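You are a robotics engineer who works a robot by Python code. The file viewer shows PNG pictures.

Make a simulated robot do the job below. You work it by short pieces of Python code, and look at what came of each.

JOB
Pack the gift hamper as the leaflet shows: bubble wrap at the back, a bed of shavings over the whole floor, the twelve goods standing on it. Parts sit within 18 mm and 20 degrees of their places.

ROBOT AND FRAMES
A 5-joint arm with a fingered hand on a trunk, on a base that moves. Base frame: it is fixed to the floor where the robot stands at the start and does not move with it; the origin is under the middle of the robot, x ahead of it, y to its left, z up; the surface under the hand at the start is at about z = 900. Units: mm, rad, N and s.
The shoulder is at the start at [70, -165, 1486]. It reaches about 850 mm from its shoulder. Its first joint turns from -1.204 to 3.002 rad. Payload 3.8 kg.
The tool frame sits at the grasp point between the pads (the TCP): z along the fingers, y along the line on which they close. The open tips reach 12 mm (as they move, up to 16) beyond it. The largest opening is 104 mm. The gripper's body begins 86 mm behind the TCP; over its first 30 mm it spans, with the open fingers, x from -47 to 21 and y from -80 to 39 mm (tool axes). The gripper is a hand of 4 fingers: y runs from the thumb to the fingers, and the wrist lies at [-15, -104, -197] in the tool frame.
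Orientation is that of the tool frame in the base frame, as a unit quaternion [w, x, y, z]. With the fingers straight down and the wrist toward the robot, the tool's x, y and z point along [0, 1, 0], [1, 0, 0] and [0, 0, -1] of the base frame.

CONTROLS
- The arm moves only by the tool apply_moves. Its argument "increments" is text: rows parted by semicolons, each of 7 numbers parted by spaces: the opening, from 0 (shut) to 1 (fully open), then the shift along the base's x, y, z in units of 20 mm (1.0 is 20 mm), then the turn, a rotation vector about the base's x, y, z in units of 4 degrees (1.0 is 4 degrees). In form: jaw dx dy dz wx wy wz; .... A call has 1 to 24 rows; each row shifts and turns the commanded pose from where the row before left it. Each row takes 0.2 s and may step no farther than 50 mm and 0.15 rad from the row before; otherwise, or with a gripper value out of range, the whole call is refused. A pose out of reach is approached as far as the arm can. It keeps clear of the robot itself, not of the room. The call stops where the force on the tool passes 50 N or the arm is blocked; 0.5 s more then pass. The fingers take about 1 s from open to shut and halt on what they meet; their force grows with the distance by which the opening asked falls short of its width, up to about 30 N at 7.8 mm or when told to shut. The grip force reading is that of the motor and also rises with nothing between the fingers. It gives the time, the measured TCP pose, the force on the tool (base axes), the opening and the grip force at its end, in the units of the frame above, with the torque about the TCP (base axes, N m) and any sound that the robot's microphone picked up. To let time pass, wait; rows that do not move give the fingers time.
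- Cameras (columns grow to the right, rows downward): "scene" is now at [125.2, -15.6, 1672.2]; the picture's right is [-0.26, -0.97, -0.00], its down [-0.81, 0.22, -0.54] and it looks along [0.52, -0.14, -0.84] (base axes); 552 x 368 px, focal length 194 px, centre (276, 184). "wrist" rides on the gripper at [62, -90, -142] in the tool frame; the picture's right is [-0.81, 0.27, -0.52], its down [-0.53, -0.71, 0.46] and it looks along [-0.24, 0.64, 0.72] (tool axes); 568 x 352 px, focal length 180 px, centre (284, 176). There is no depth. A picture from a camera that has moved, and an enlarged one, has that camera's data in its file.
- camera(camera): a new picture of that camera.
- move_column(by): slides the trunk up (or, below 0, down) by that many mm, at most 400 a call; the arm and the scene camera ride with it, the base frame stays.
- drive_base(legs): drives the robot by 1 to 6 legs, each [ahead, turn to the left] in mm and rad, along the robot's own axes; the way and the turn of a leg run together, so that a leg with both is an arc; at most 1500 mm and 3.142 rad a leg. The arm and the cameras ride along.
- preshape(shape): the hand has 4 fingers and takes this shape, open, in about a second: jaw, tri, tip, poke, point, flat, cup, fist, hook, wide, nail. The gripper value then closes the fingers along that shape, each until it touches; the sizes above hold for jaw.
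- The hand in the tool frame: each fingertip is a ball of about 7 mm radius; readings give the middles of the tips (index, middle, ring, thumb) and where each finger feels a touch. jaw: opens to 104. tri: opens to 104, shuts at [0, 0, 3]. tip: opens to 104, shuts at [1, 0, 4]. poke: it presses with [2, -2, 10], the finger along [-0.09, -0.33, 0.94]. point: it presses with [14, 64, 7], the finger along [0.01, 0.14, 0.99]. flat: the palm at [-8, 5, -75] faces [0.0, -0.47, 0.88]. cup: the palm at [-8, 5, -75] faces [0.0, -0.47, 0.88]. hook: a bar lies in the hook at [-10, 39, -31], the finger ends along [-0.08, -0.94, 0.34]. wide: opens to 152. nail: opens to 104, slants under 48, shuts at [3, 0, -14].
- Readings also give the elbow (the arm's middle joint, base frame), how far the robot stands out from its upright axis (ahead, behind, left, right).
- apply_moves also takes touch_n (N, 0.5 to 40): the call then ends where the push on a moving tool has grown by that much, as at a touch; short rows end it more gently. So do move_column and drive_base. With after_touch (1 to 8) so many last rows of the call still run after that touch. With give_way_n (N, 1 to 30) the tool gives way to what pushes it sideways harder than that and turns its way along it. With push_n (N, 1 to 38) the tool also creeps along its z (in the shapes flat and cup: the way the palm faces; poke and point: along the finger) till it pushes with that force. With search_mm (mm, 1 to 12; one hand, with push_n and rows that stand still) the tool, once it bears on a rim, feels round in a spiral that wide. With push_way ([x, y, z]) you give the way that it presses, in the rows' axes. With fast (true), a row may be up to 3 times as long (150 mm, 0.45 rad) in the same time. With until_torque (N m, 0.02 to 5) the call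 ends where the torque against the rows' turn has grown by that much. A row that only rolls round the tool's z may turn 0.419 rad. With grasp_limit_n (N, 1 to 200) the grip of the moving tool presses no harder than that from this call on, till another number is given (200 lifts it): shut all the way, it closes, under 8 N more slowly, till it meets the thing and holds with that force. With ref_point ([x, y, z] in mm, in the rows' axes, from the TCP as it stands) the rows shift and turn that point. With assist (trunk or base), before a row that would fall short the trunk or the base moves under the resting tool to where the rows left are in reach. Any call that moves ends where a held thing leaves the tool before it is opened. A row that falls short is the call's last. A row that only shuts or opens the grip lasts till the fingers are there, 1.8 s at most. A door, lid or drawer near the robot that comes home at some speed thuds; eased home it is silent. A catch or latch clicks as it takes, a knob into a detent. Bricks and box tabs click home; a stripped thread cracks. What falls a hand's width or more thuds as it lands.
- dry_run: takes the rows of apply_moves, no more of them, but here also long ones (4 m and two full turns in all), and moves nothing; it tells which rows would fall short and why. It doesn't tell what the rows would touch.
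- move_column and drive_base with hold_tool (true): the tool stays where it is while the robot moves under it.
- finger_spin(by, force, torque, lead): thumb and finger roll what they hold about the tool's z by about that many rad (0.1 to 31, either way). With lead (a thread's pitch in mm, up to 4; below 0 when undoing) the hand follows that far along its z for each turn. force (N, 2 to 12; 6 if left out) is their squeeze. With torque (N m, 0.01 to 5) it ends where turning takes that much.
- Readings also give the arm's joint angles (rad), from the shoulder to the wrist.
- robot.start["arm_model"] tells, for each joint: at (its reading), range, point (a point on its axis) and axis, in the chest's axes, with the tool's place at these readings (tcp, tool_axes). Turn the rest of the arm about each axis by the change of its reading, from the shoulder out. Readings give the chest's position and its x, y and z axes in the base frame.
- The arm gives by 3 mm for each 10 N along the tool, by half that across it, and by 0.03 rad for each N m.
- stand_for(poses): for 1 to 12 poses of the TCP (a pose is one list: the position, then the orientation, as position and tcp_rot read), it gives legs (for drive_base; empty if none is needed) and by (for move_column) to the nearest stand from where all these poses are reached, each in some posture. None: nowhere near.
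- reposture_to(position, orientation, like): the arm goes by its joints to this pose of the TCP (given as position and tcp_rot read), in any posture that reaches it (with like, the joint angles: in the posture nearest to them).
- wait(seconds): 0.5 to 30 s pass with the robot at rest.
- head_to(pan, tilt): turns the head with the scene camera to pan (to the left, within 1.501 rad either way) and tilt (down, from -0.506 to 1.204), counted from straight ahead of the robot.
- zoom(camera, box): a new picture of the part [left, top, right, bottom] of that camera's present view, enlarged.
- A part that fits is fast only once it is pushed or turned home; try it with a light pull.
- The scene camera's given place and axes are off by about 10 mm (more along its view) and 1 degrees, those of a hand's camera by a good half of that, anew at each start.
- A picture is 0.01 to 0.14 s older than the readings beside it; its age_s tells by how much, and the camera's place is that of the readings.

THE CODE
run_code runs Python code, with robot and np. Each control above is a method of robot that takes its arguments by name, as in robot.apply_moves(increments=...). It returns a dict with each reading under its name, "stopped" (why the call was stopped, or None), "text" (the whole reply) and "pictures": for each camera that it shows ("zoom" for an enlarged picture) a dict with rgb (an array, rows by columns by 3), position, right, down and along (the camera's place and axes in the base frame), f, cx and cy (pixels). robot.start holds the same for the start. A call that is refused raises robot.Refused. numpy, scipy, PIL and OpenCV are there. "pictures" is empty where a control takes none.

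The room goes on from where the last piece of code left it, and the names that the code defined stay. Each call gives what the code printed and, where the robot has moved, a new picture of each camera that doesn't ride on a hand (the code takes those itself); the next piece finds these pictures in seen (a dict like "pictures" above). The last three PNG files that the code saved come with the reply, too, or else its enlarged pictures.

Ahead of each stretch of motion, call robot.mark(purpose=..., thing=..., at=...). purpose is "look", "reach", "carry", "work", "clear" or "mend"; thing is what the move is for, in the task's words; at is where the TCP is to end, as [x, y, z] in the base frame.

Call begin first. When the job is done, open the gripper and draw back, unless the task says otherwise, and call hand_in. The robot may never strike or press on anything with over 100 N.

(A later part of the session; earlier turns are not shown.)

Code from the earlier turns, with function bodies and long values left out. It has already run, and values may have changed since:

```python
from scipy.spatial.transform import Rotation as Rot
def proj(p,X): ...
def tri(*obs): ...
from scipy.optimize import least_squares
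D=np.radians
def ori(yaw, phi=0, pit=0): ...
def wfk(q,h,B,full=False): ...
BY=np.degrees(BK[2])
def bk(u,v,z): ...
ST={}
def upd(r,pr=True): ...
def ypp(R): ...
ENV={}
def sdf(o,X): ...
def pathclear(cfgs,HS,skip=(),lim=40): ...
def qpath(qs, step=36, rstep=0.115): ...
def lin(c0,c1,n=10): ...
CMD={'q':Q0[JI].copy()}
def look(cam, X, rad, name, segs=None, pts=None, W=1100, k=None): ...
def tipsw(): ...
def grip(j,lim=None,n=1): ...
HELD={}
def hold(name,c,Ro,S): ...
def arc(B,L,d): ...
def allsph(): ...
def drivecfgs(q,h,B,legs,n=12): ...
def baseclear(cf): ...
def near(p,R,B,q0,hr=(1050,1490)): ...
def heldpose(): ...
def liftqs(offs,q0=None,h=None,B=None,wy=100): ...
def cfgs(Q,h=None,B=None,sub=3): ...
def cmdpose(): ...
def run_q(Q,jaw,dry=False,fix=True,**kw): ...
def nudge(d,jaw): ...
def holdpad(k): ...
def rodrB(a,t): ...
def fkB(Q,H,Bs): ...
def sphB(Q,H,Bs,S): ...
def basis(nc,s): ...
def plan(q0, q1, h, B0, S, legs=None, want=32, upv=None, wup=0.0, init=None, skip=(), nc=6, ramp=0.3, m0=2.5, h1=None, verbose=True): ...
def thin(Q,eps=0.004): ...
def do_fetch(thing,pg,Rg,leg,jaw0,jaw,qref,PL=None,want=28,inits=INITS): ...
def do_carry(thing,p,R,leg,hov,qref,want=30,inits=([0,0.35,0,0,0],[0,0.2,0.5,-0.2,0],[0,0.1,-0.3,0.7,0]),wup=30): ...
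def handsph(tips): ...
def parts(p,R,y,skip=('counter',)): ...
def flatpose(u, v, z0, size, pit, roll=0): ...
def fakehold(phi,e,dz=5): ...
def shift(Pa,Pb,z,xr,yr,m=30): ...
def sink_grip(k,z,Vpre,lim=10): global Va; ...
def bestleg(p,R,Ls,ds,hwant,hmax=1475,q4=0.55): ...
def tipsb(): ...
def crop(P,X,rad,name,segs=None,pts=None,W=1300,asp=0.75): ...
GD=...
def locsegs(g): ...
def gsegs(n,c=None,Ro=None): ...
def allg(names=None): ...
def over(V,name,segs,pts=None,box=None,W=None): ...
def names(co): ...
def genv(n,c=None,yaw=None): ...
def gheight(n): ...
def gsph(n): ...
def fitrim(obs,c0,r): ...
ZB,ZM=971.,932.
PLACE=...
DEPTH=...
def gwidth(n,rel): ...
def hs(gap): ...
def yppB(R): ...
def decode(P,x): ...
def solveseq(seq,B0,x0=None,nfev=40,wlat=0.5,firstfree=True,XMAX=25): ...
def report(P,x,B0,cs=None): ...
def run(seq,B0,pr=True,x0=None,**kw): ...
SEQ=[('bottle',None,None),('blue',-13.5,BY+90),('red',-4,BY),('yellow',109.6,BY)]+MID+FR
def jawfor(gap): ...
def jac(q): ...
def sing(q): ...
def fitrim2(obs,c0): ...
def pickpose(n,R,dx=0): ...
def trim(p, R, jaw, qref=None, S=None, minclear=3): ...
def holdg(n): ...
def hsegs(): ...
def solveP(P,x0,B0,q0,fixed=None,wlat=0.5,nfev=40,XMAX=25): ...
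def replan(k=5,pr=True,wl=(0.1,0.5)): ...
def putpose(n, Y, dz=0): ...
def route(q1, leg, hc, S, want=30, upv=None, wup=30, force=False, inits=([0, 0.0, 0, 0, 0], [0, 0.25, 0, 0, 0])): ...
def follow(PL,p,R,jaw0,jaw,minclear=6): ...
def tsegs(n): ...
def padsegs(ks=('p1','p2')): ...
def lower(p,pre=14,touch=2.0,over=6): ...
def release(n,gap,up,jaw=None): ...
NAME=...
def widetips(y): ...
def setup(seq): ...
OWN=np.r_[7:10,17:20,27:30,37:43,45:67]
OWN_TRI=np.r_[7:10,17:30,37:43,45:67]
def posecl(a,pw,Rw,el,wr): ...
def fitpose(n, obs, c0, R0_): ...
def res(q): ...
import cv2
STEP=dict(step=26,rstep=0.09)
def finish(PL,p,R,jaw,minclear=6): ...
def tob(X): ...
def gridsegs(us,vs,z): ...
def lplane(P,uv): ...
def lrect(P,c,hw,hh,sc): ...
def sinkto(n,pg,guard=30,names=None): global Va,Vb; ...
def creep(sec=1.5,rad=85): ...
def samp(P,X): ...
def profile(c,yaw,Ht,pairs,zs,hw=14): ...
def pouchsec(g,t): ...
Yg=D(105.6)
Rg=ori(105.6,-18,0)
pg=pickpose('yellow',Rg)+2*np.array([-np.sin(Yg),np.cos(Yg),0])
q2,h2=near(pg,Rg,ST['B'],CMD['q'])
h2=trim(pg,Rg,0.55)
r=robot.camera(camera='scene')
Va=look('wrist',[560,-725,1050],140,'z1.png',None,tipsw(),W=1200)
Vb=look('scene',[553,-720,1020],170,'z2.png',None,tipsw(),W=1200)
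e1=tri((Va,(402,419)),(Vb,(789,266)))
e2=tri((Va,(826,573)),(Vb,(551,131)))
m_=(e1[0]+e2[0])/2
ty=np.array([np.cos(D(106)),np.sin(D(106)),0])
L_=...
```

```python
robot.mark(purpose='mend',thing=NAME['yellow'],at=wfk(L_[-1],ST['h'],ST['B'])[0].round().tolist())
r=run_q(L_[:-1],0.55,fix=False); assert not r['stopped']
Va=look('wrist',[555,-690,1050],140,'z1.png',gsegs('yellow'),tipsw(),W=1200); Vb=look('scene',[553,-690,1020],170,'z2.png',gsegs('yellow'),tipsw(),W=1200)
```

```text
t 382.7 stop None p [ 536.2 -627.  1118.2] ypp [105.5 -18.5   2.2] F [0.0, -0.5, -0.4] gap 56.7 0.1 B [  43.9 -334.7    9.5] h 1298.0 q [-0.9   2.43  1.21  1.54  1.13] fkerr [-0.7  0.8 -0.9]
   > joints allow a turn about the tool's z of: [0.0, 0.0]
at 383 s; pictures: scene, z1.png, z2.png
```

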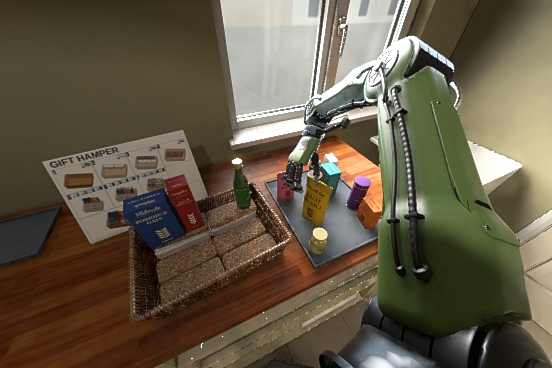

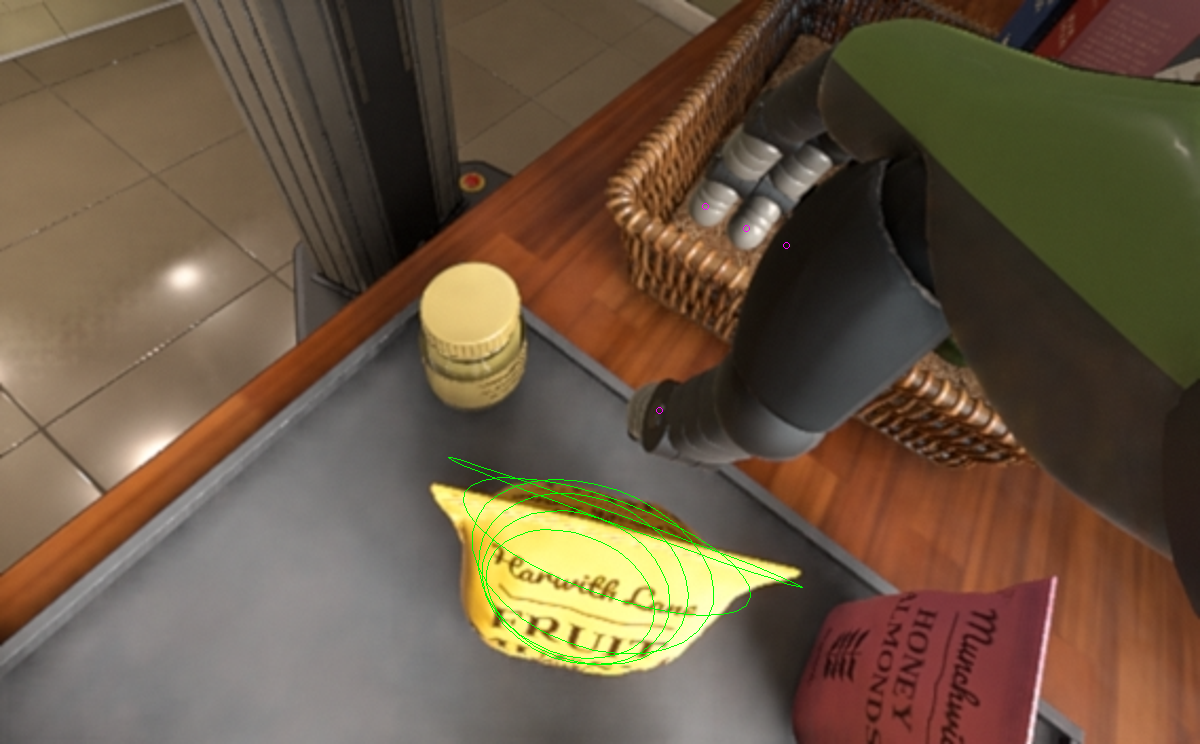

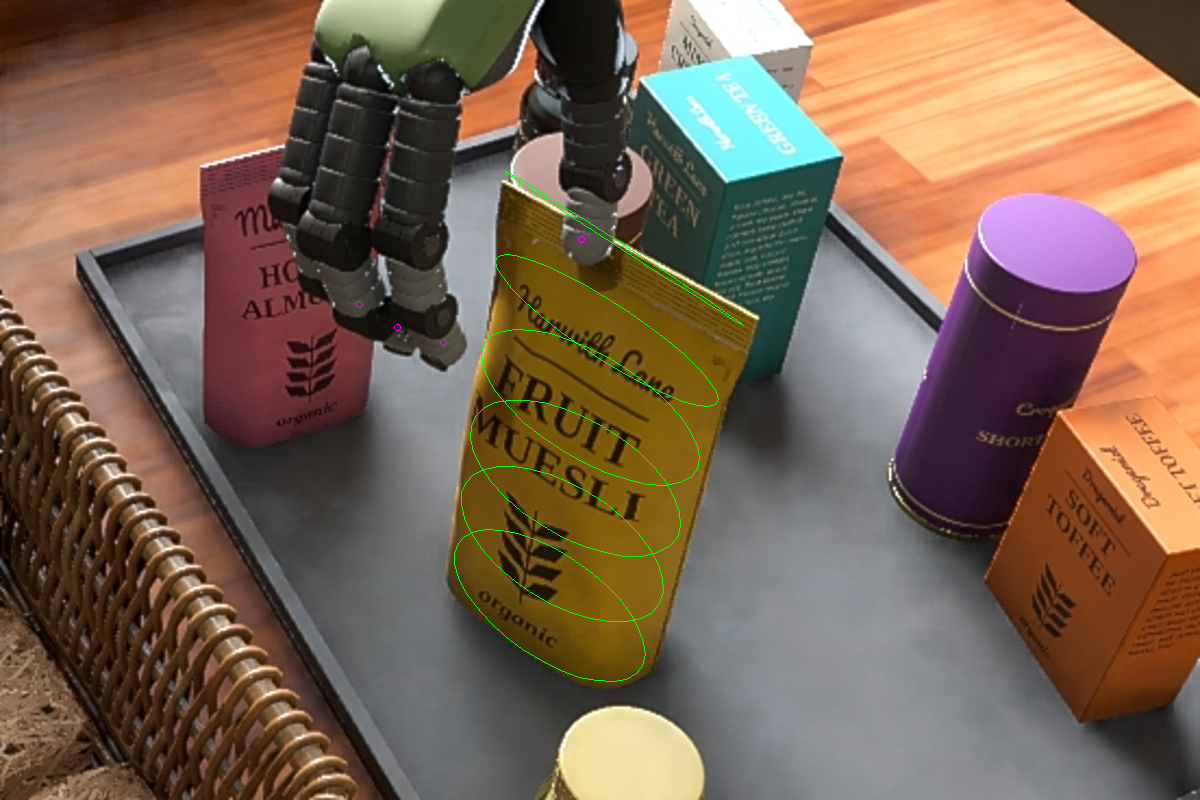

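```python
e1=tri((Va,(430,486)),(Vb,(759,319))); e2=tri((Va,(801,573)),(Vb,(503,181))); print(e1,e2)
m_=(e1[0]+e2[0])/2; ang=np.degrees(np.arctan2(*(e2[0]-e1[0])[[1,0]])); print(m_,ang)
GD['yellow'].update(c=list(m_[:2]),yaw=ang-90); ENV['yellow']=genv('yellow'); SEQ[3]=('yellow',ang+90,BY)
Yg=D(ang+90); Rg=ori(ang+90,-18,0); pg=pickpose('yellow',Rg)+2*np.array([-np.sin(Yg),np.cos(Yg),0])
q2,h2=near(pg,Rg,ST['B'],np.array([-1.08,2.4,0.95,1.64,1.]))
print(pg,q2,h2)
if q2 is not None:
    pe=wfk(q2,ST['h'],ST['B'])[0]; print(pe)
    L_=liftqs([(pe-ST['p'])*[s,s,0]+[0,0,z] for s,z in ((0.35,5),(0.7,3))])+[q2]
    Qa=qpath(L_,step=18); print([wfk(q,ST['h'],ST['B'])[0].round().tolist() for q in Qa]); print(pathclear(cfgs(Qa),handsph(ST['fingertips']),lim=30))
```

```text
(array([ 505.75, -705.8 , 1094.75]), [0.0, 0.0]) (array([ 600.14, -668.69, 1094.62]), [0.7, 0.7])
[ 552.95 -687.25 1094.68] 21.460134462526604
[ 552.15 -687.56 1051.52] None None
at 383 s; pictures: none, as the robot has not moved
```

```python
Yg=D(106.5); Rg=ori(106.5,-18,0); pg=pickpose('yellow',Rg)+2*np.array([-np.sin(Yg),np.cos(Yg),0])
q2,h2=near(pg,Rg,ST['B'],np.array([-1.08,2.4,0.95,1.64,1.])); pe=wfk(q2,ST['h'],ST['B'])[0]; print(pg,q2,h2,pe)
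L_=liftqs([(pe-ST['p'])*[s,s,0]+[0,0,z] for s,z in ((0.35,6),(0.75,4))])+[q2]
Qa=qpath(L_,step=18); print([wfk(q,ST['h'],ST['B'])[0].round().tolist() for q in Qa]); c3=pathclear(cfgs(Qa),handsph(ST['fingertips']),lim=30); print(c3)
assert c3['yellow'][0]>8
robot.mark(purpose='mend',thing=NAME['yellow'],at=pg.round().tolist())
r=run_q(Qa,0.57); assert not r['stopped'] and np.linalg.norm((ST['p']-pg)[:2])<4
r=sinkto('yellow',pg,guard=60)
```

```text
[ 552.13 -687.49 1051.52] [-1.1   2.41  0.93  1.65  0.98] 1269.7974441164442 [ 552.11 -687.5  1079.91]
   wp [  6. -21.   6.] 0.0 0.6 -0.2
   wp [ 12. -45.   4.] 0.0 0.2 -0.1
[[535.0, -624.0, 1117.0], [537.0, -632.0, 1120.0], [541.0, -647.0, 1123.0], [545.0, -663.0, 1124.0], [549.0, -674.0, 1114.0], [551.0, -682.0, 1101.0], [552.0, -687.0, 1085.0], [552.0, -688.0, 1080.0]]
{'yellow': (12.3, 'sph44', '5/21')}
t 384.7 stop None p [ 552.7 -687.7 1081.1] ypp [106.6 -18.1   0.2] F [0.6, -0.2, -0.5] gap 58.2 0.1 B [  44.1 -334.8    9.5] h 1298.0 q [-1.1   2.4   0.93  1.65  0.98] fkerr [0.4 0.6 0.5]
   > joints allow a turn about the tool's z of: [0.0, 0.0]
t 387.1 stop None p [ 551.9 -687.6 1052.2] ypp [106.6 -18.1   0.1] F [0.3, 0.0, 0.7] gap 58.2 0.1 B [  42.2 -334.7    9.5] h 1269.6 q [-1.1   2.4   0.92  1.66  0.98] fkerr [ 1.1  1.1 -1. ]
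   off [-0.2 -0.1  0.7]
at 387 s; pictures: scene, z1.png, z2.png
```

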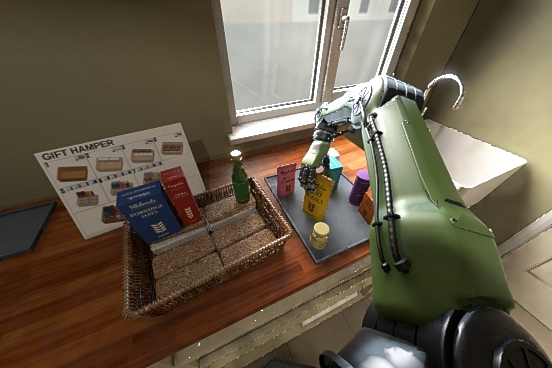

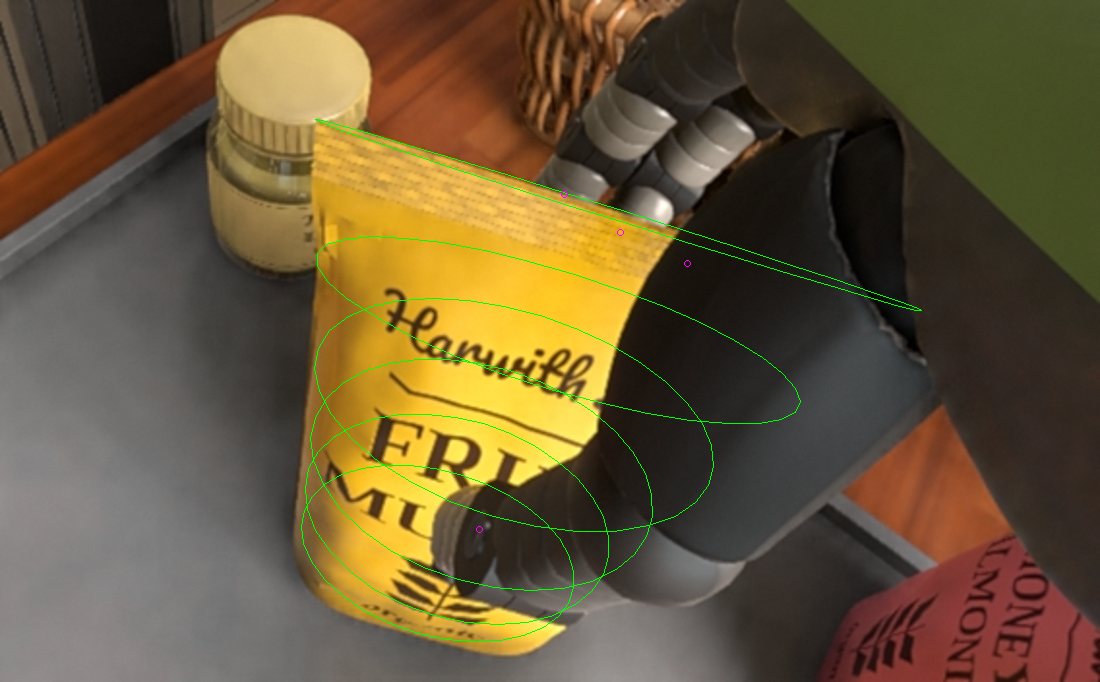

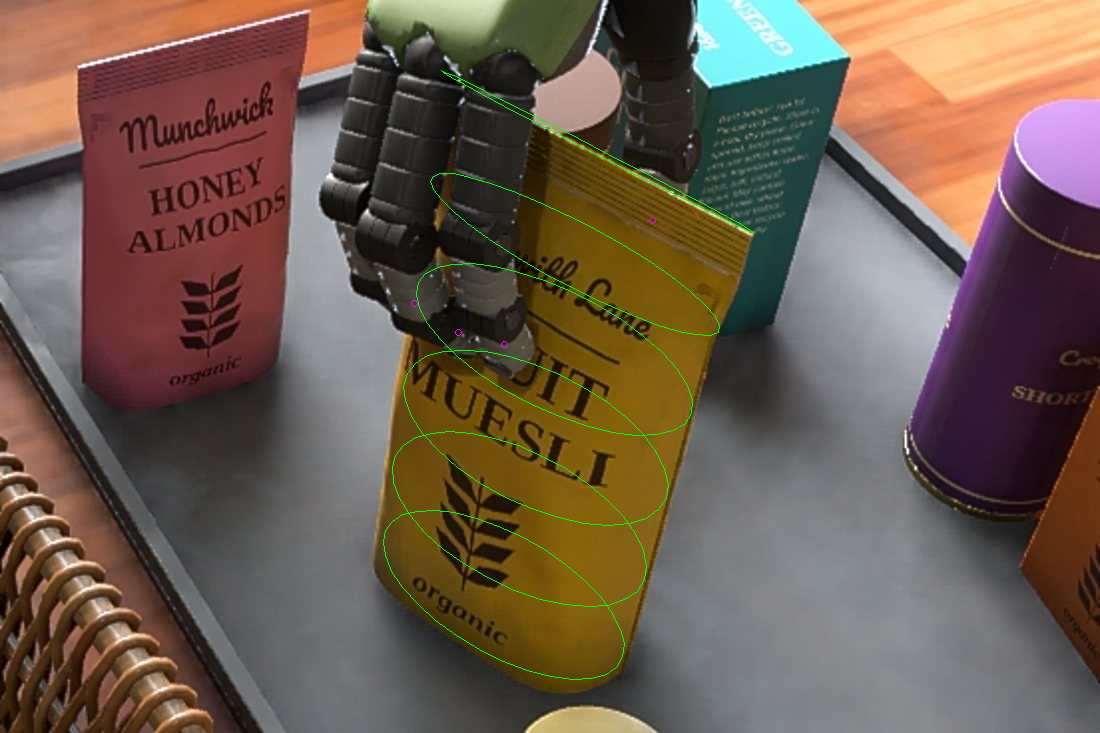

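```python
r=grip(0,200,8); holdg('yellow')
A0=look('wrist',ST['p'],85,'z3.png',hsegs(),tipsw())
assert r['finger_gap']>15 and not r['stopped']
robot.mark(purpose='carry',thing=NAME['yellow'],at=bk(80,-55,1118).round().tolist())
r=upd(robot.move_column(by=15.)); print(r['fingertips'])
A1_=look('wrist',ST['p'],85,'z1.png',hsegs(),tipsw()); Vb=look('scene',ST['p']-[0,0,50],140,'z2.png',hsegs(),tipsw())
```

```text
t 389.9 stop None p [ 550.3 -688.2 1052.6] ypp [106.6 -18.1   0.2] F [-0.6, 1.3, 0.5] gap 22.1 30.0 B [  42.  -334.3    9.5] h 1269.7 q [-1.1   2.4   0.92  1.66  0.98] fkerr [-0.1  0.  -0.8]
   > mean force: [0.18, 0.23, 0.63]
   > touch: [[5.4, 14.2, 5.0], [-11.8, 15.0, 6.4], [-27.7, 14.5, 0.8], [0.0, -16.9, 3.5]]
   > joints allow a turn about the tool's z of: [0.0, 0.0]
   tips [[6.1, 16.8, 3.5], [-11.2, 19.3, 3.7], [-27.7, 19.6, 0.4], [1.0, -20.7, 2.8]]
t 390.8 stop None p [ 552.7 -688.5 1066.4] ypp [106.6 -18.2   0.2] F [-0.6, 1.3, -3.5] gap 22.0 30.1 B [  42.3 -334.8    9.5] h 1280.3 q [-1.1   2.4   0.92  1.66  0.98] fkerr [2.3 0.  0.4]
   > touch: [[4.7, 12.9, 5.3], [-10.7, 14.7, 5.5], [-28.3, 13.8, 0.8], [0.4, -17.1, 4.4]]
[[6.1, 16.8, 3.5], [-9.9, 19.3, 4.1], [-27.7, 19.6, 0.4], [1.0, -20.7, 2.8]]
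at 391 s; pictures: scene, z3.png, z1.png, z2.png
```

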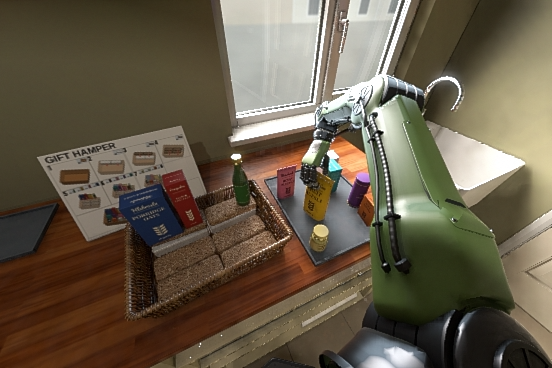

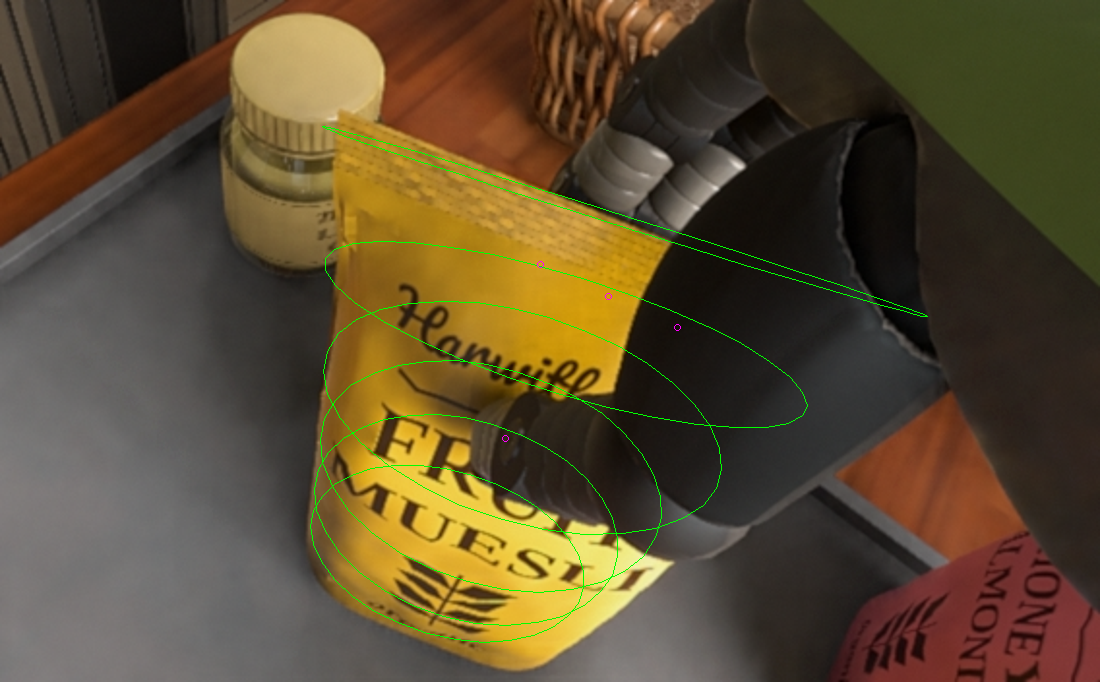

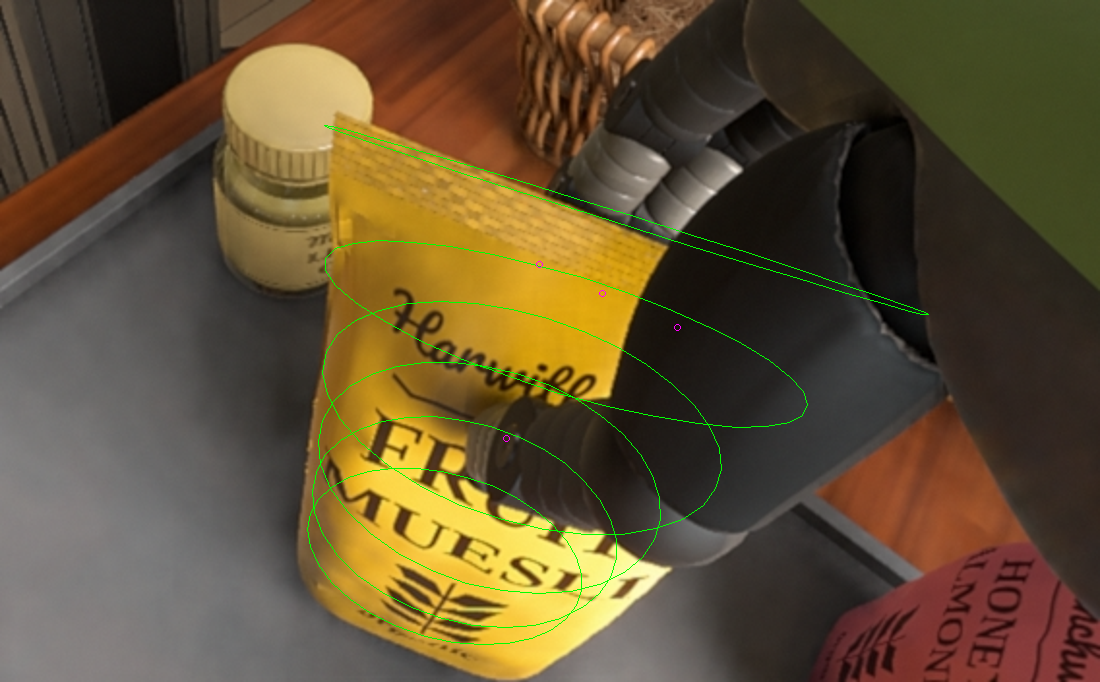

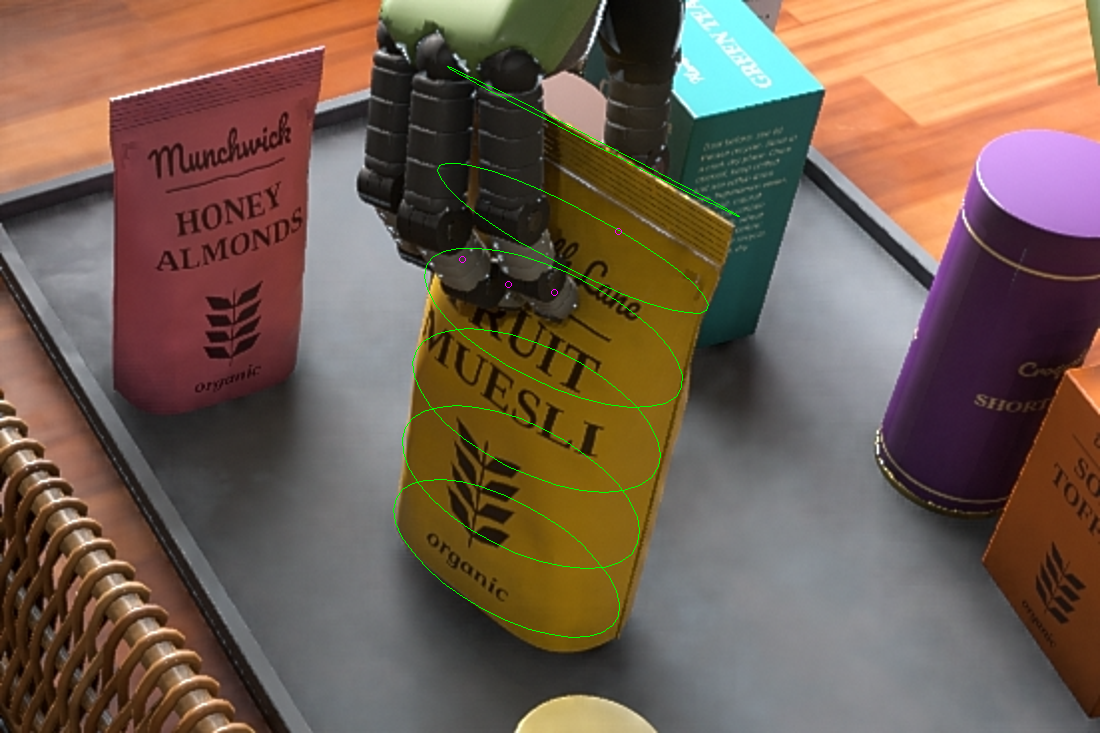

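```python
def cmpv(A0,A1,boxes,m_=25):
    g0=cv2.cvtColor(A0['rgb'],cv2.COLOR_RGB2GRAY); g1=cv2.cvtColor(A1['rgb'],cv2.COLOR_RGB2GRAY)
    for nm,(x0,y0,x1,y1) in boxes.items():
        t=g0[y0:y1,x0:x1]; m=cv2.matchTemplate(g1[y0-m_:y1+m_,x0-m_:x1+m_],t,cv2.TM_CCOEFF_NORMED); print(nm,np.array(cv2.minMaxLoc(m)[3])-m_,m.max().round(2))
BX={'logo':(385,285,590,400),'low':(330,460,460,540),'leaf':(380,560,510,650),'hand':(760,130,900,300)}
A0,A1_=creep(3.0); cmpv(A0,A1_,BX)
```

```text
t 393.8 stop None p [ 552.5 -688.3 1066.7] ypp [106.6 -18.2   0.2] F [0.2, -0.5, -3.0] gap 21.7 30.0 B [  42.  -334.5    9.5] h 1280.4 q [-1.1   2.4   0.92  1.66  0.98] fkerr [ 2.4 -0.1  0.6]
   > mean force: [-0.06, 0.16, -3.0]
   > touch: [[4.7, 12.8, 5.2], [-12.3, 15.1, 6.1], [-28.4, 14.1, 1.1], [-0.4, -16.5, 3.1]]
[[6.1, 16.8, 3.5], [-10.8, 19.0, 3.6], [-27.7, 19.6, 0.4], [0.2, -21.0, 2.3]]
logo [2 1] 0.99
low [3 2] 0.99
leaf [2 1] 0.99
hand [-1  0] 0.98
at 394 s; pictures: scene, z3.png, z1.png
```

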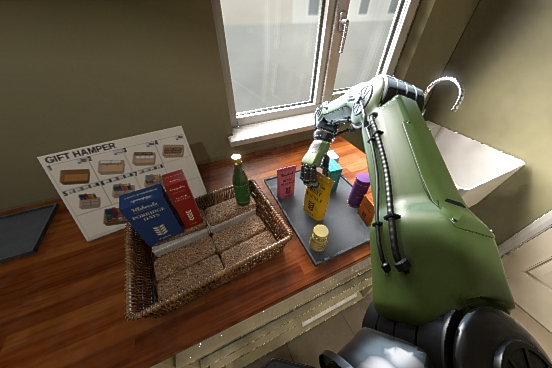

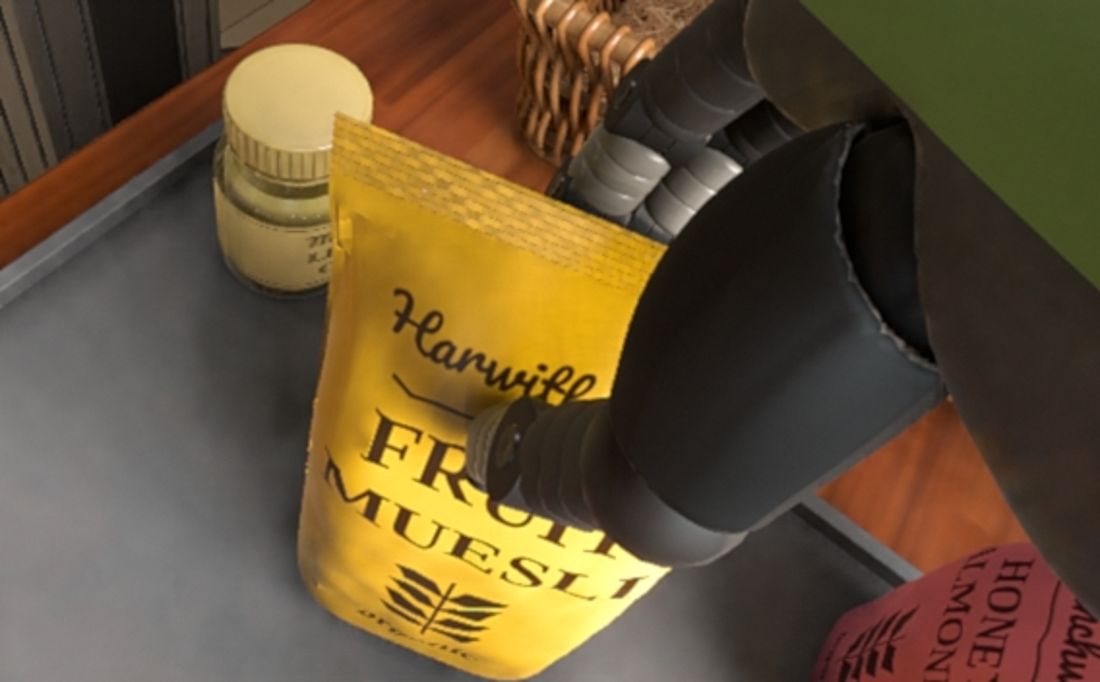

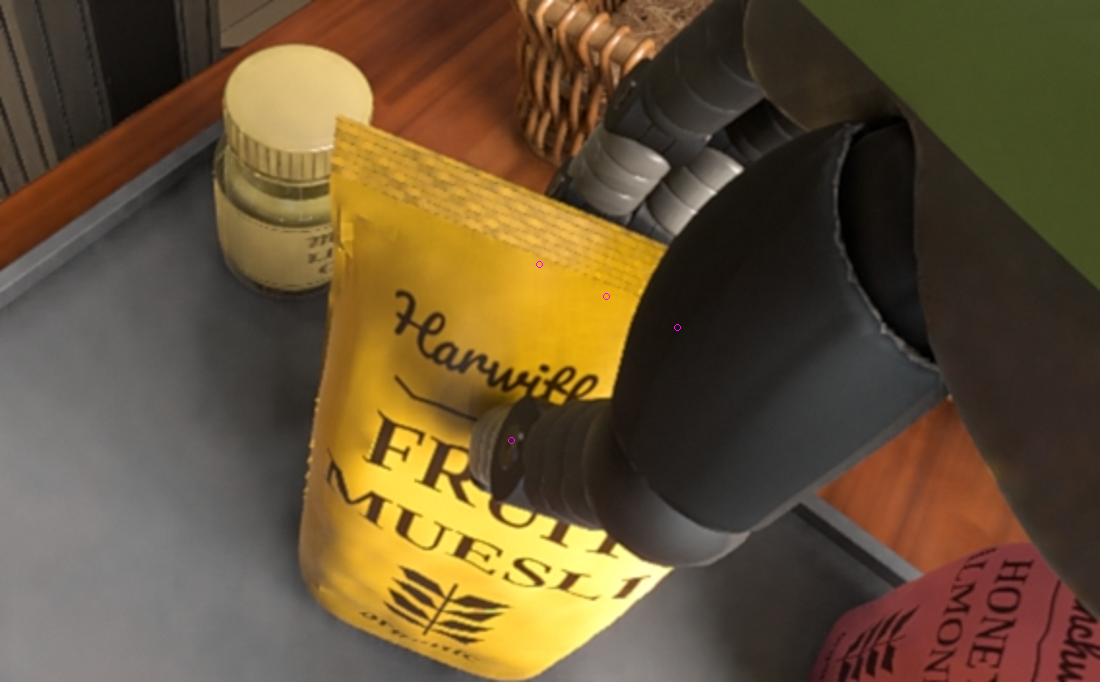

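```python
_setup2=setup
def setup(seq):
    P=_setup2(seq)
    for a in P:
        if a['n'] in('yellow','pink'): a['S']=handsph(widetips(DEPTH[a['n']]*0.3+7+(12 if a['kind']=='pick' else 7)))
    return P
def posecl(a,pw,Rw,el,wr):
    S=a['S']; s=np.linspace(0,1,6)[:,None]; ow=OWN if a['n'] in('blue','yellow','pink') else OWN_TRI
    X=np.vstack([pw+S[:,:3]@Rw.T,el*(1-s)+wr*s]); rad=np.r_[S[:,3],np.linspace(62,46,6)]
    d=np.array([sdf(o,X)-rad for o in a['obs']]); do=np.min([sdf(o,X[ow])-rad[ow] for o in a['own']],0)
    return d,do
print('lift',pathclear(lin((CMD['q'],ST['h'],ST['B']),(CMD['q'],1485,ST['B'])),allsph(),lim=30))
r=upd(robot.move_column(by=float(1485-ST['h']))); print(r['fingertips']); assert not r['stopped']
A2=look('wrist',ST['p'],85,'z1.png',None,tipsw()); cmpv(A1_,A2,BX)
Vb=look('scene',ST['p']-[0,0,55],120,'z2.png',None,tipsw(),W=1200)
```

```text
lift {'counter': (15.9, 'sph74', '0/10')}
t 396.7 stop None p [ 552.2 -688.2 1269. ] ypp [106.6 -18.1   0.2] F [0.5, 0.3, -3.2] gap 21.7 29.9 B [  44.4 -334.6    9.5] h 1484.7 q [-1.1   2.4   0.92  1.66  0.98] fkerr [-0.6  0.2 -0.4]
   > touch: [[5.1, 13.1, 5.1], [-11.7, 15.4, 6.0], [-28.4, 13.6, 1.3], [0.1, -16.6, 4.4]]
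[[6.1, 16.8, 3.5], [-10.8, 19.0, 3.6], [-27.7, 19.6, 0.4], [0.2, -21.0, 2.3]]
logo [-6 -4] 0.98
low [-5 -5] 0.99
leaf [-5 -6] 0.95
hand [-8 -3] 0.94
at 397 s; pictures: scene, z1.png, z2.png
```

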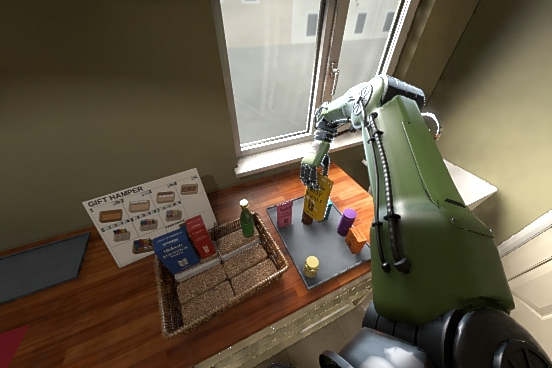

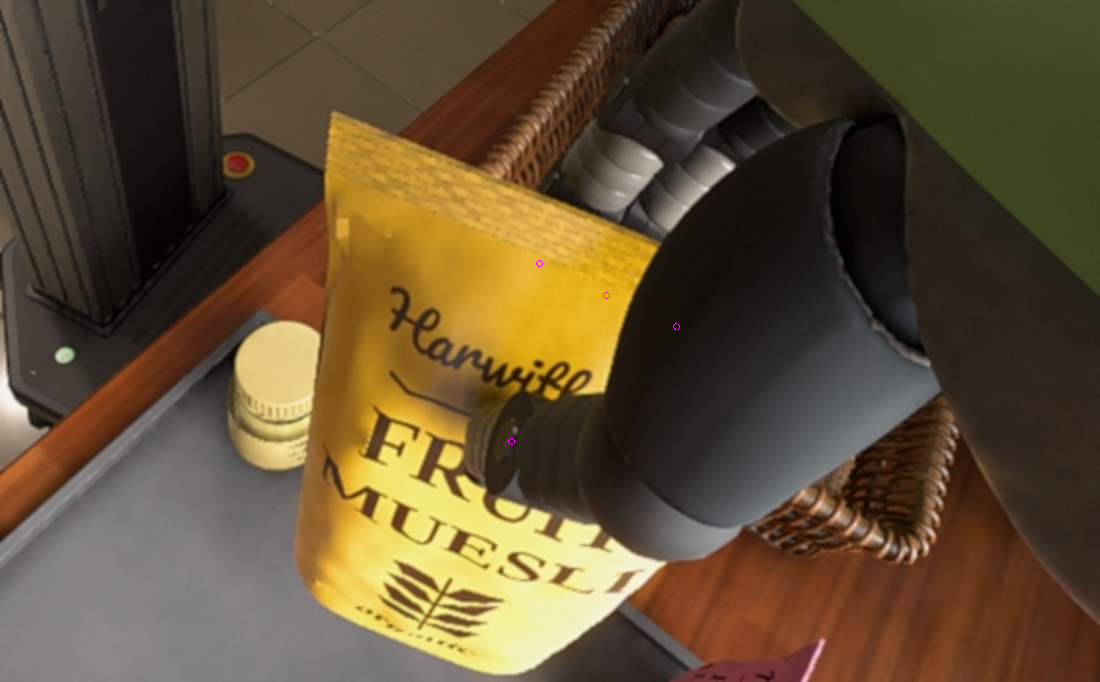

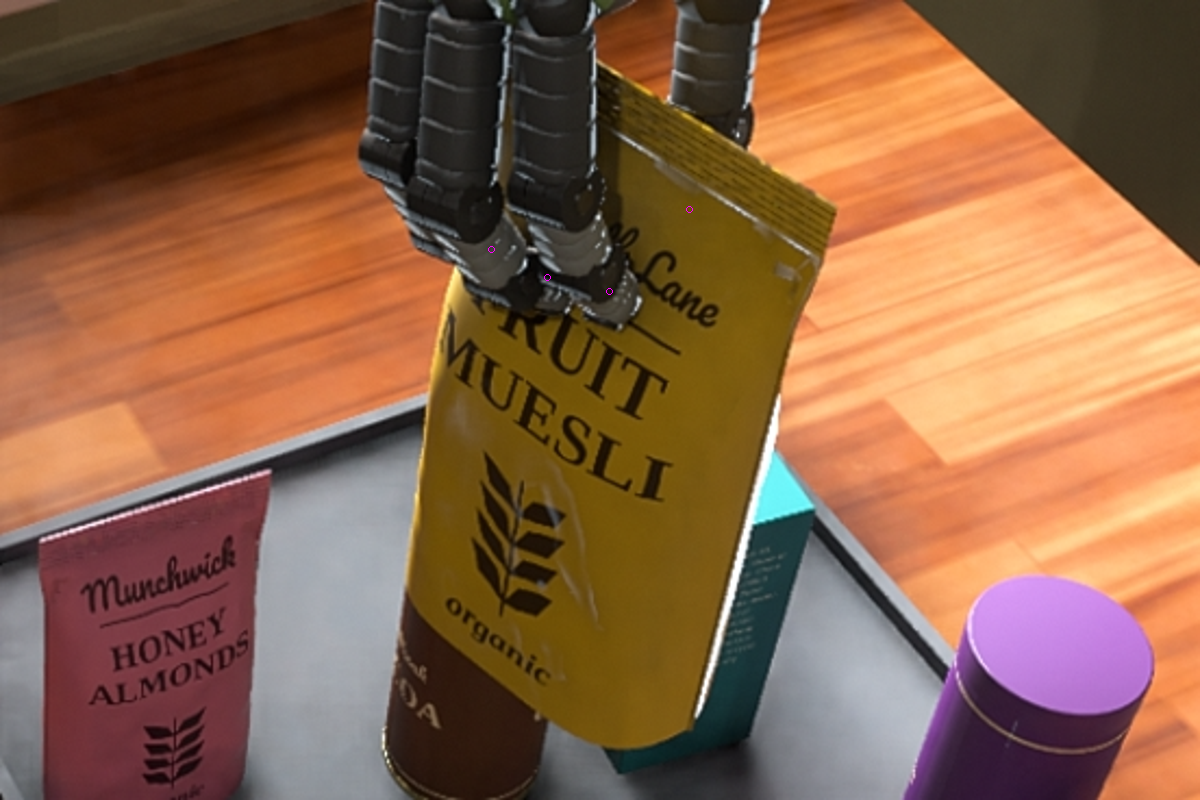

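```python
def fitpouch(n,obs,lines,z0=(80,30)):
    # obs: (view, local point or (x,y,'a'/'b'), pixel); lines: (view, pixel on the seam's top edge)
    c0=ST['p']+ST['R']@HELD['c']; R0_=ST['R']@HELD['R']; Ht=gheight(n)
    def res(x):
        Rr=Rot.from_rotvec(x[3:6]).as_matrix()@R0_; c=c0+x[:3]; o=[]
        for V,l,uv in obs:
            l=[l[0],l[1],x[6] if l[2]=='a' else x[7] if l[2]=='b' else l[2]]
            o+=list((proj(V,c+Rr@np.array(l,float))-uv)*np.linalg.norm(c0+[0,0,100]-V['position'])/V['f'])
        for V,uv in lines:
            a,b=proj(V,c+Rr@[0,-30,Ht]),proj(V,c+Rr@[0,30,Ht]); t=(b-a)/np.linalg.norm(b-a); e=np.array(uv)-a
            o.append((t[0]*e[1]-t[1]*e[0])*np.linalg.norm(c0+[0,0,Ht]-V['position'])/V['f'])
        return o
    s=least_squares(res,np.r_[np.zeros(6),z0],x_scale=[1,1,1,.01,.01,.01,1,1]); print(s.x[:3],np.degrees(s.x[3:6]),s.x[6:],np.round(s.fun,1))
    return c0+s.x[:3],Rot.from_rotvec(s.x[3:6]).as_matrix()@R0_
cf,Rf=fitpouch('yellow',[(A2,(0,-50.5,190),(332,111)),(Vb,(0,-50.5,190),(837,209)),(Vb,(-27.5,0,'a'),(523,481)),(Vb,(-27.5,0,'b'),(500,618)),(A2,(27.5,0,'a'),(450,565)),(A2,(27.5,0,'b'),(416,631))],[(A2,(660,240)),(Vb,(600,63))])
print(Rf[:,2]); hold('yellow',cf,Rf,gsph('yellow')); print(np.degrees(yppB(HELD['R'].T[None])).ravel())
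over(Vb,'z2.png',hsegs())
leg,qp,Rp,Yp=replan(4)
p,R=putpose('yellow',Yp); print(ypp(R)); qp,hp=near(p,R,arc(ST['B'],*leg[0]),qp); print(leg,p,qp,hp)
```

```text
[-2.02 -2.59 -0.85] [-0.62  0.37 -5.27] [82.5  27.05] [-0.3 -0.5 -0.1  0.   0.  -0.8  0.   0.5  0.1  2.1  0.1 -1.5  0.1  0.7]
[0.01 0.01 1.  ]
[-179.47  -17.56    0.69]
yellow put  ypp    5  -18    1 B    42  -335   30 h 1423 L   -2 lat    0 q [-0.9   2.34  1.96 -0.45  2.87] bottle 55 16 own 15 6.3
brown  pick ypp    5   -2    0 B    22  -344   19 h 1361 L  -23 lat    0 q [-0.97  1.93  1.3   0.15  2.15] teal 26 20 own 7 1.0
brown  put  ypp   64   -2    0 B    -6  -357   32 h 1377 L  -30 lat    0 q [-0.85  1.99  1.71  0.25  1.58] bottle 55 14 own 7 0.8
teal   pick ypp   -8   -2    2 B    31  -340   17 h 1361 L   40 lat    0 q [-1.    1.88  1.18  0.14  2.26] black 0 31 own 3 1.0
[  5.1 -17.6   0.7]
[[-2.1508327922840205, 0.35090661656201516]] [ 667.2  -360.99 1118.95] [-0.89  2.35  1.96 -0.44  2.87] 1422.6200897073038
at 397 s; pictures: z2.png
```

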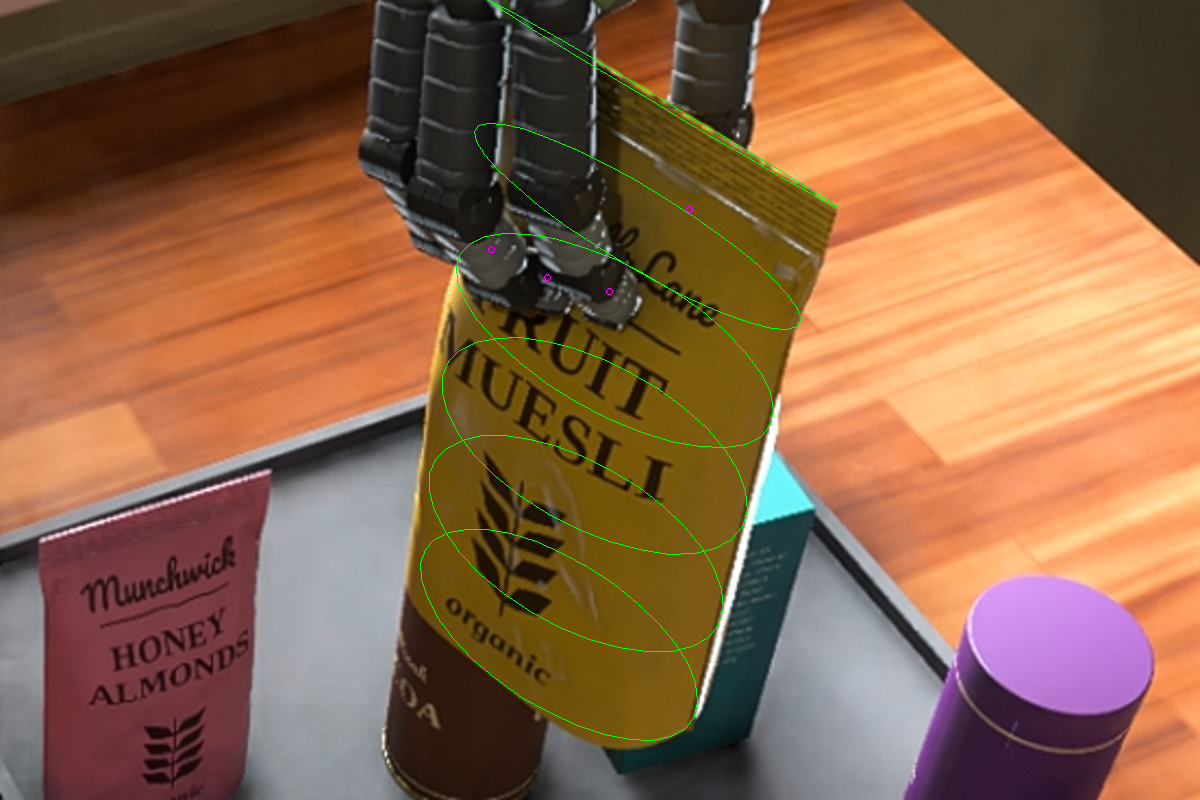

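```python
leg=[[0.,leg[0][1]]]; qp,hp=near(p,R,arc(ST['B'],*leg[0]),qp)
PL=route(qp,leg,ST['h'],allsph(),upv=HELD['R'][:,2],wup=150,want=32,inits=([0,0.0,0,0,0],[0.1,0.05,0.5,0,0],[0.2,0,0.6,0.3,0]))
print([tob(x).round().tolist() for x in PL['p'][::3]]); print(PL['Q1'] is None)
print(pathclear(cfgs(PL['Q2'],ST['h'],arc(ST['B'],*leg[0])),allsph(),lim=35))
print(pathclear(lin((qp,ST['h'],arc(ST['B'],*leg[0])),(qp,hp,arc(ST['B'],*leg[0]))),allsph(),lim=25))
print(PL['Q2'][::4].round(2))
```

```text
drive as it stands {'bottle': (-6.6, 'sph69', '20/20')}
   plan cost 7921 viol 0.0 qc [-0.76  2.13  1.72  0.67  1.68] of 53 {'bottle': (17.3, 48), 'red': (17.6, 52)} tilt 1.2881268738549385 zmax 1268.0
   plan cost 8203 viol 0.3 qc [-0.64  2.23  1.77  0.71  1.78] of 53 {'bottle': (19.7, 50), 'red': (16.4, 43)} tilt 1.6112536115209672 zmax 1284.0
   plan cost 8223 viol 0.5 qc [-0.69  2.15  1.82  0.46  1.91] of 53 {'bottle': (20.4, 52), 'red': (13.7, 40)} tilt 1.3456302196719152 zmax 1273.0
[[-60.0, -370.0, 1267.0], [-63.0, -360.0, 1268.0], [-69.0, -343.0, 1266.0], [-75.0, -327.0, 1258.0], [-79.0, -313.0, 1249.0], [-81.0, -300.0, 1239.0], [-82.0, -283.0, 1227.0], [-77.0, -257.0, 1212.0], [-55.0, -215.0, 1212.0], [-28.0, -150.0, 1212.0], [-10.0, -82.0, 1212.0], [3.0, -67.0, 1206.0], [18.0, -59.0, 1203.0], [30.0, -56.0, 1202.0], [43.0, -56.0, 1200.0], [56.0, -56.0, 1195.0], [69.0, -56.0, 1188.0], [79.0, -54.0, 1182.0]]
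False
{'bottle': (17.3, 'sph69', '50/63'), 'red': (17.6, 'sph86', '63/63')}
{'bottle': (19.8, 'sph55', '10/10'), 'red': (12.3, 'sph102', '10/10'), 'p2': (11.0, 'sph70', '10/10'), 'p1': (1.5, 'sph72', '10/10'), 'b1': (23.0, 'sph72', '10/10')}
[[-0.76  2.13  1.72  0.67  1.68]
 [-0.72  2.1   1.86  0.27  1.98]
 [-0.73  2.11  1.92  0.06  2.18]
 [-0.75  2.16  1.94 -0.1   2.37]
 [-0.81  2.24  1.96 -0.28  2.61]
 [-0.88  2.33  1.97 -0.43  2.84]]
at 397 s; pictures: none, as the robot has not moved
```

```python
def finish(PL,p,R,jaw,minclear=6):
    q2,h2=near(p,R,ST['B'],PL['q1']); print('   q2',q2,'h',h2); assert np.abs(q2-PL['q1']).max()<0.25
    best=None
    for k in (1,2.5):
        Q=PL['Q2']+np.minimum(1,np.linspace(0,k,len(PL['Q2'])))[:,None]*(q2-PL['q1']); Q=qpath(thin(Q),**(STEP if HELD else {}))
        c3=pathclear(cfgs(Q),PL['S'],lim=25); m=min([v[0] for v in c3.values()]+[25])
        if best is None or m>best[0]+0.5: best=(m,Q,c3)
    m,Q,c3=best; print('   arm path',len(Q),c3); assert m>minclear
    t=run_q(Q,jaw,dry=True); assert t.startswith('every row'),t
    r=run_q(Q,jaw); assert not r['stopped']; print('   off',(ST['p']-p).round(1),'turn',np.degrees(Rot.from_matrix(ST['R']@R.T).as_rotvec()).round(1))
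    return h2
def follow(PL,p,R,jaw0,jaw,minclear=6):
    if PL['Q1'] is not None:
        Q=qpath(thin(PL['Q1']),**(STEP if HELD else {})); t=run_q(Q,jaw0,dry=True); assert t.startswith('every row'),t
        r=run_q(Q,jaw0); assert not r['stopped']
    if PL['leg']:
        assert baseclear(drivecfgs(CMD['q'],ST['h'],ST['B'],PL['leg']))>15
        r=upd(robot.drive_base(legs=PL['leg'])); assert not r['stopped']
    if HELD: assert 'touch' in r
    return finish(PL,p,R,jaw,minclear)
robot.mark(purpose='carry',thing=NAME['yellow'],at=p.round().tolist())
h2=follow(PL,p,R,0,0,minclear=11); heldpose()
Va=look('wrist',ST['p']-[0,0,60],130,'z1.png',hsegs()+allg(['red','bottle']))
Vb=look('scene',bk(81,-55,1080),190,'z2.png',hsegs()+padsegs()+allg(['red','bottle']))
```

```text
t 399.3 stop None p [ 525.3 -576.5 1216.5] ypp [ 57.8 -17.4   0.7] F [-0.4, 0.2, -3.0] gap 21.6 30.2 B [  44.2 -334.3    9.5] h 1488.4 q [-0.76  2.13  1.71  0.67  1.68] fkerr [-0.9 -0.3  0.1]
   > touch: [[4.9, 13.1, 4.9], [-12.3, 16.0, 5.7], [-27.2, 13.6, 1.3], [-1.0, -16.3, 4.1]]
   > joints allow a turn about the tool's z of: [0.0, 0.0]
t 401.0 stop None p [ 579.6 -393.8 1216.7] ypp [ 78.3 -17.4   0.6] F [0.2, 0.2, -2.8] gap 21.4 30.3 B [  43.2 -334.7   30. ] h 1488.7 q [-0.76  2.14  1.72  0.67  1.68] fkerr [ 0.7 -1.1  0.1]
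   > touch: [[4.9, 13.6, 4.6], [-12.2, 15.1, 6.4], [-26.6, 13.9, 0.7], [-0.7, -17.5, 5.0]]
   q2 [-0.9   2.34  1.96 -0.45  2.86] h 1425.4684075876096
   arm path 17 {'bottle': (18.1, 'sph69', '41/48'), 'red': (17.6, 'sph86', '48/48')}
t 405.2 stop None p [ 666.3 -362.4 1181.8] ypp [  5.2 -17.5   0.7] F [-0.1, 0.0, -3.8] gap 21.3 29.9 B [  43.2 -333.6   29.9] h 1490.4 q [-0.89  2.33  1.97 -0.45  2.85] fkerr [ 1.2 -1.9 -1.6]
   > touch: [[5.4, 13.3, 5.2], [-12.4, 14.7, 5.7], [-26.7, 13.9, 1.2], [-1.1, -17.1, 4.1]]
   > joints allow a turn about the tool's z of: [0.0, 0.0]
   off [-0.9 -1.4 62.8] turn [-0.1 -0.   0.1]
   held at u,v,z [  79.1  -57.  1033.9] yaw,pitch,roll [-179.9    0.     0.1] lowest 1034.6
at 405 s; pictures: scene, z1.png, z2.png
```

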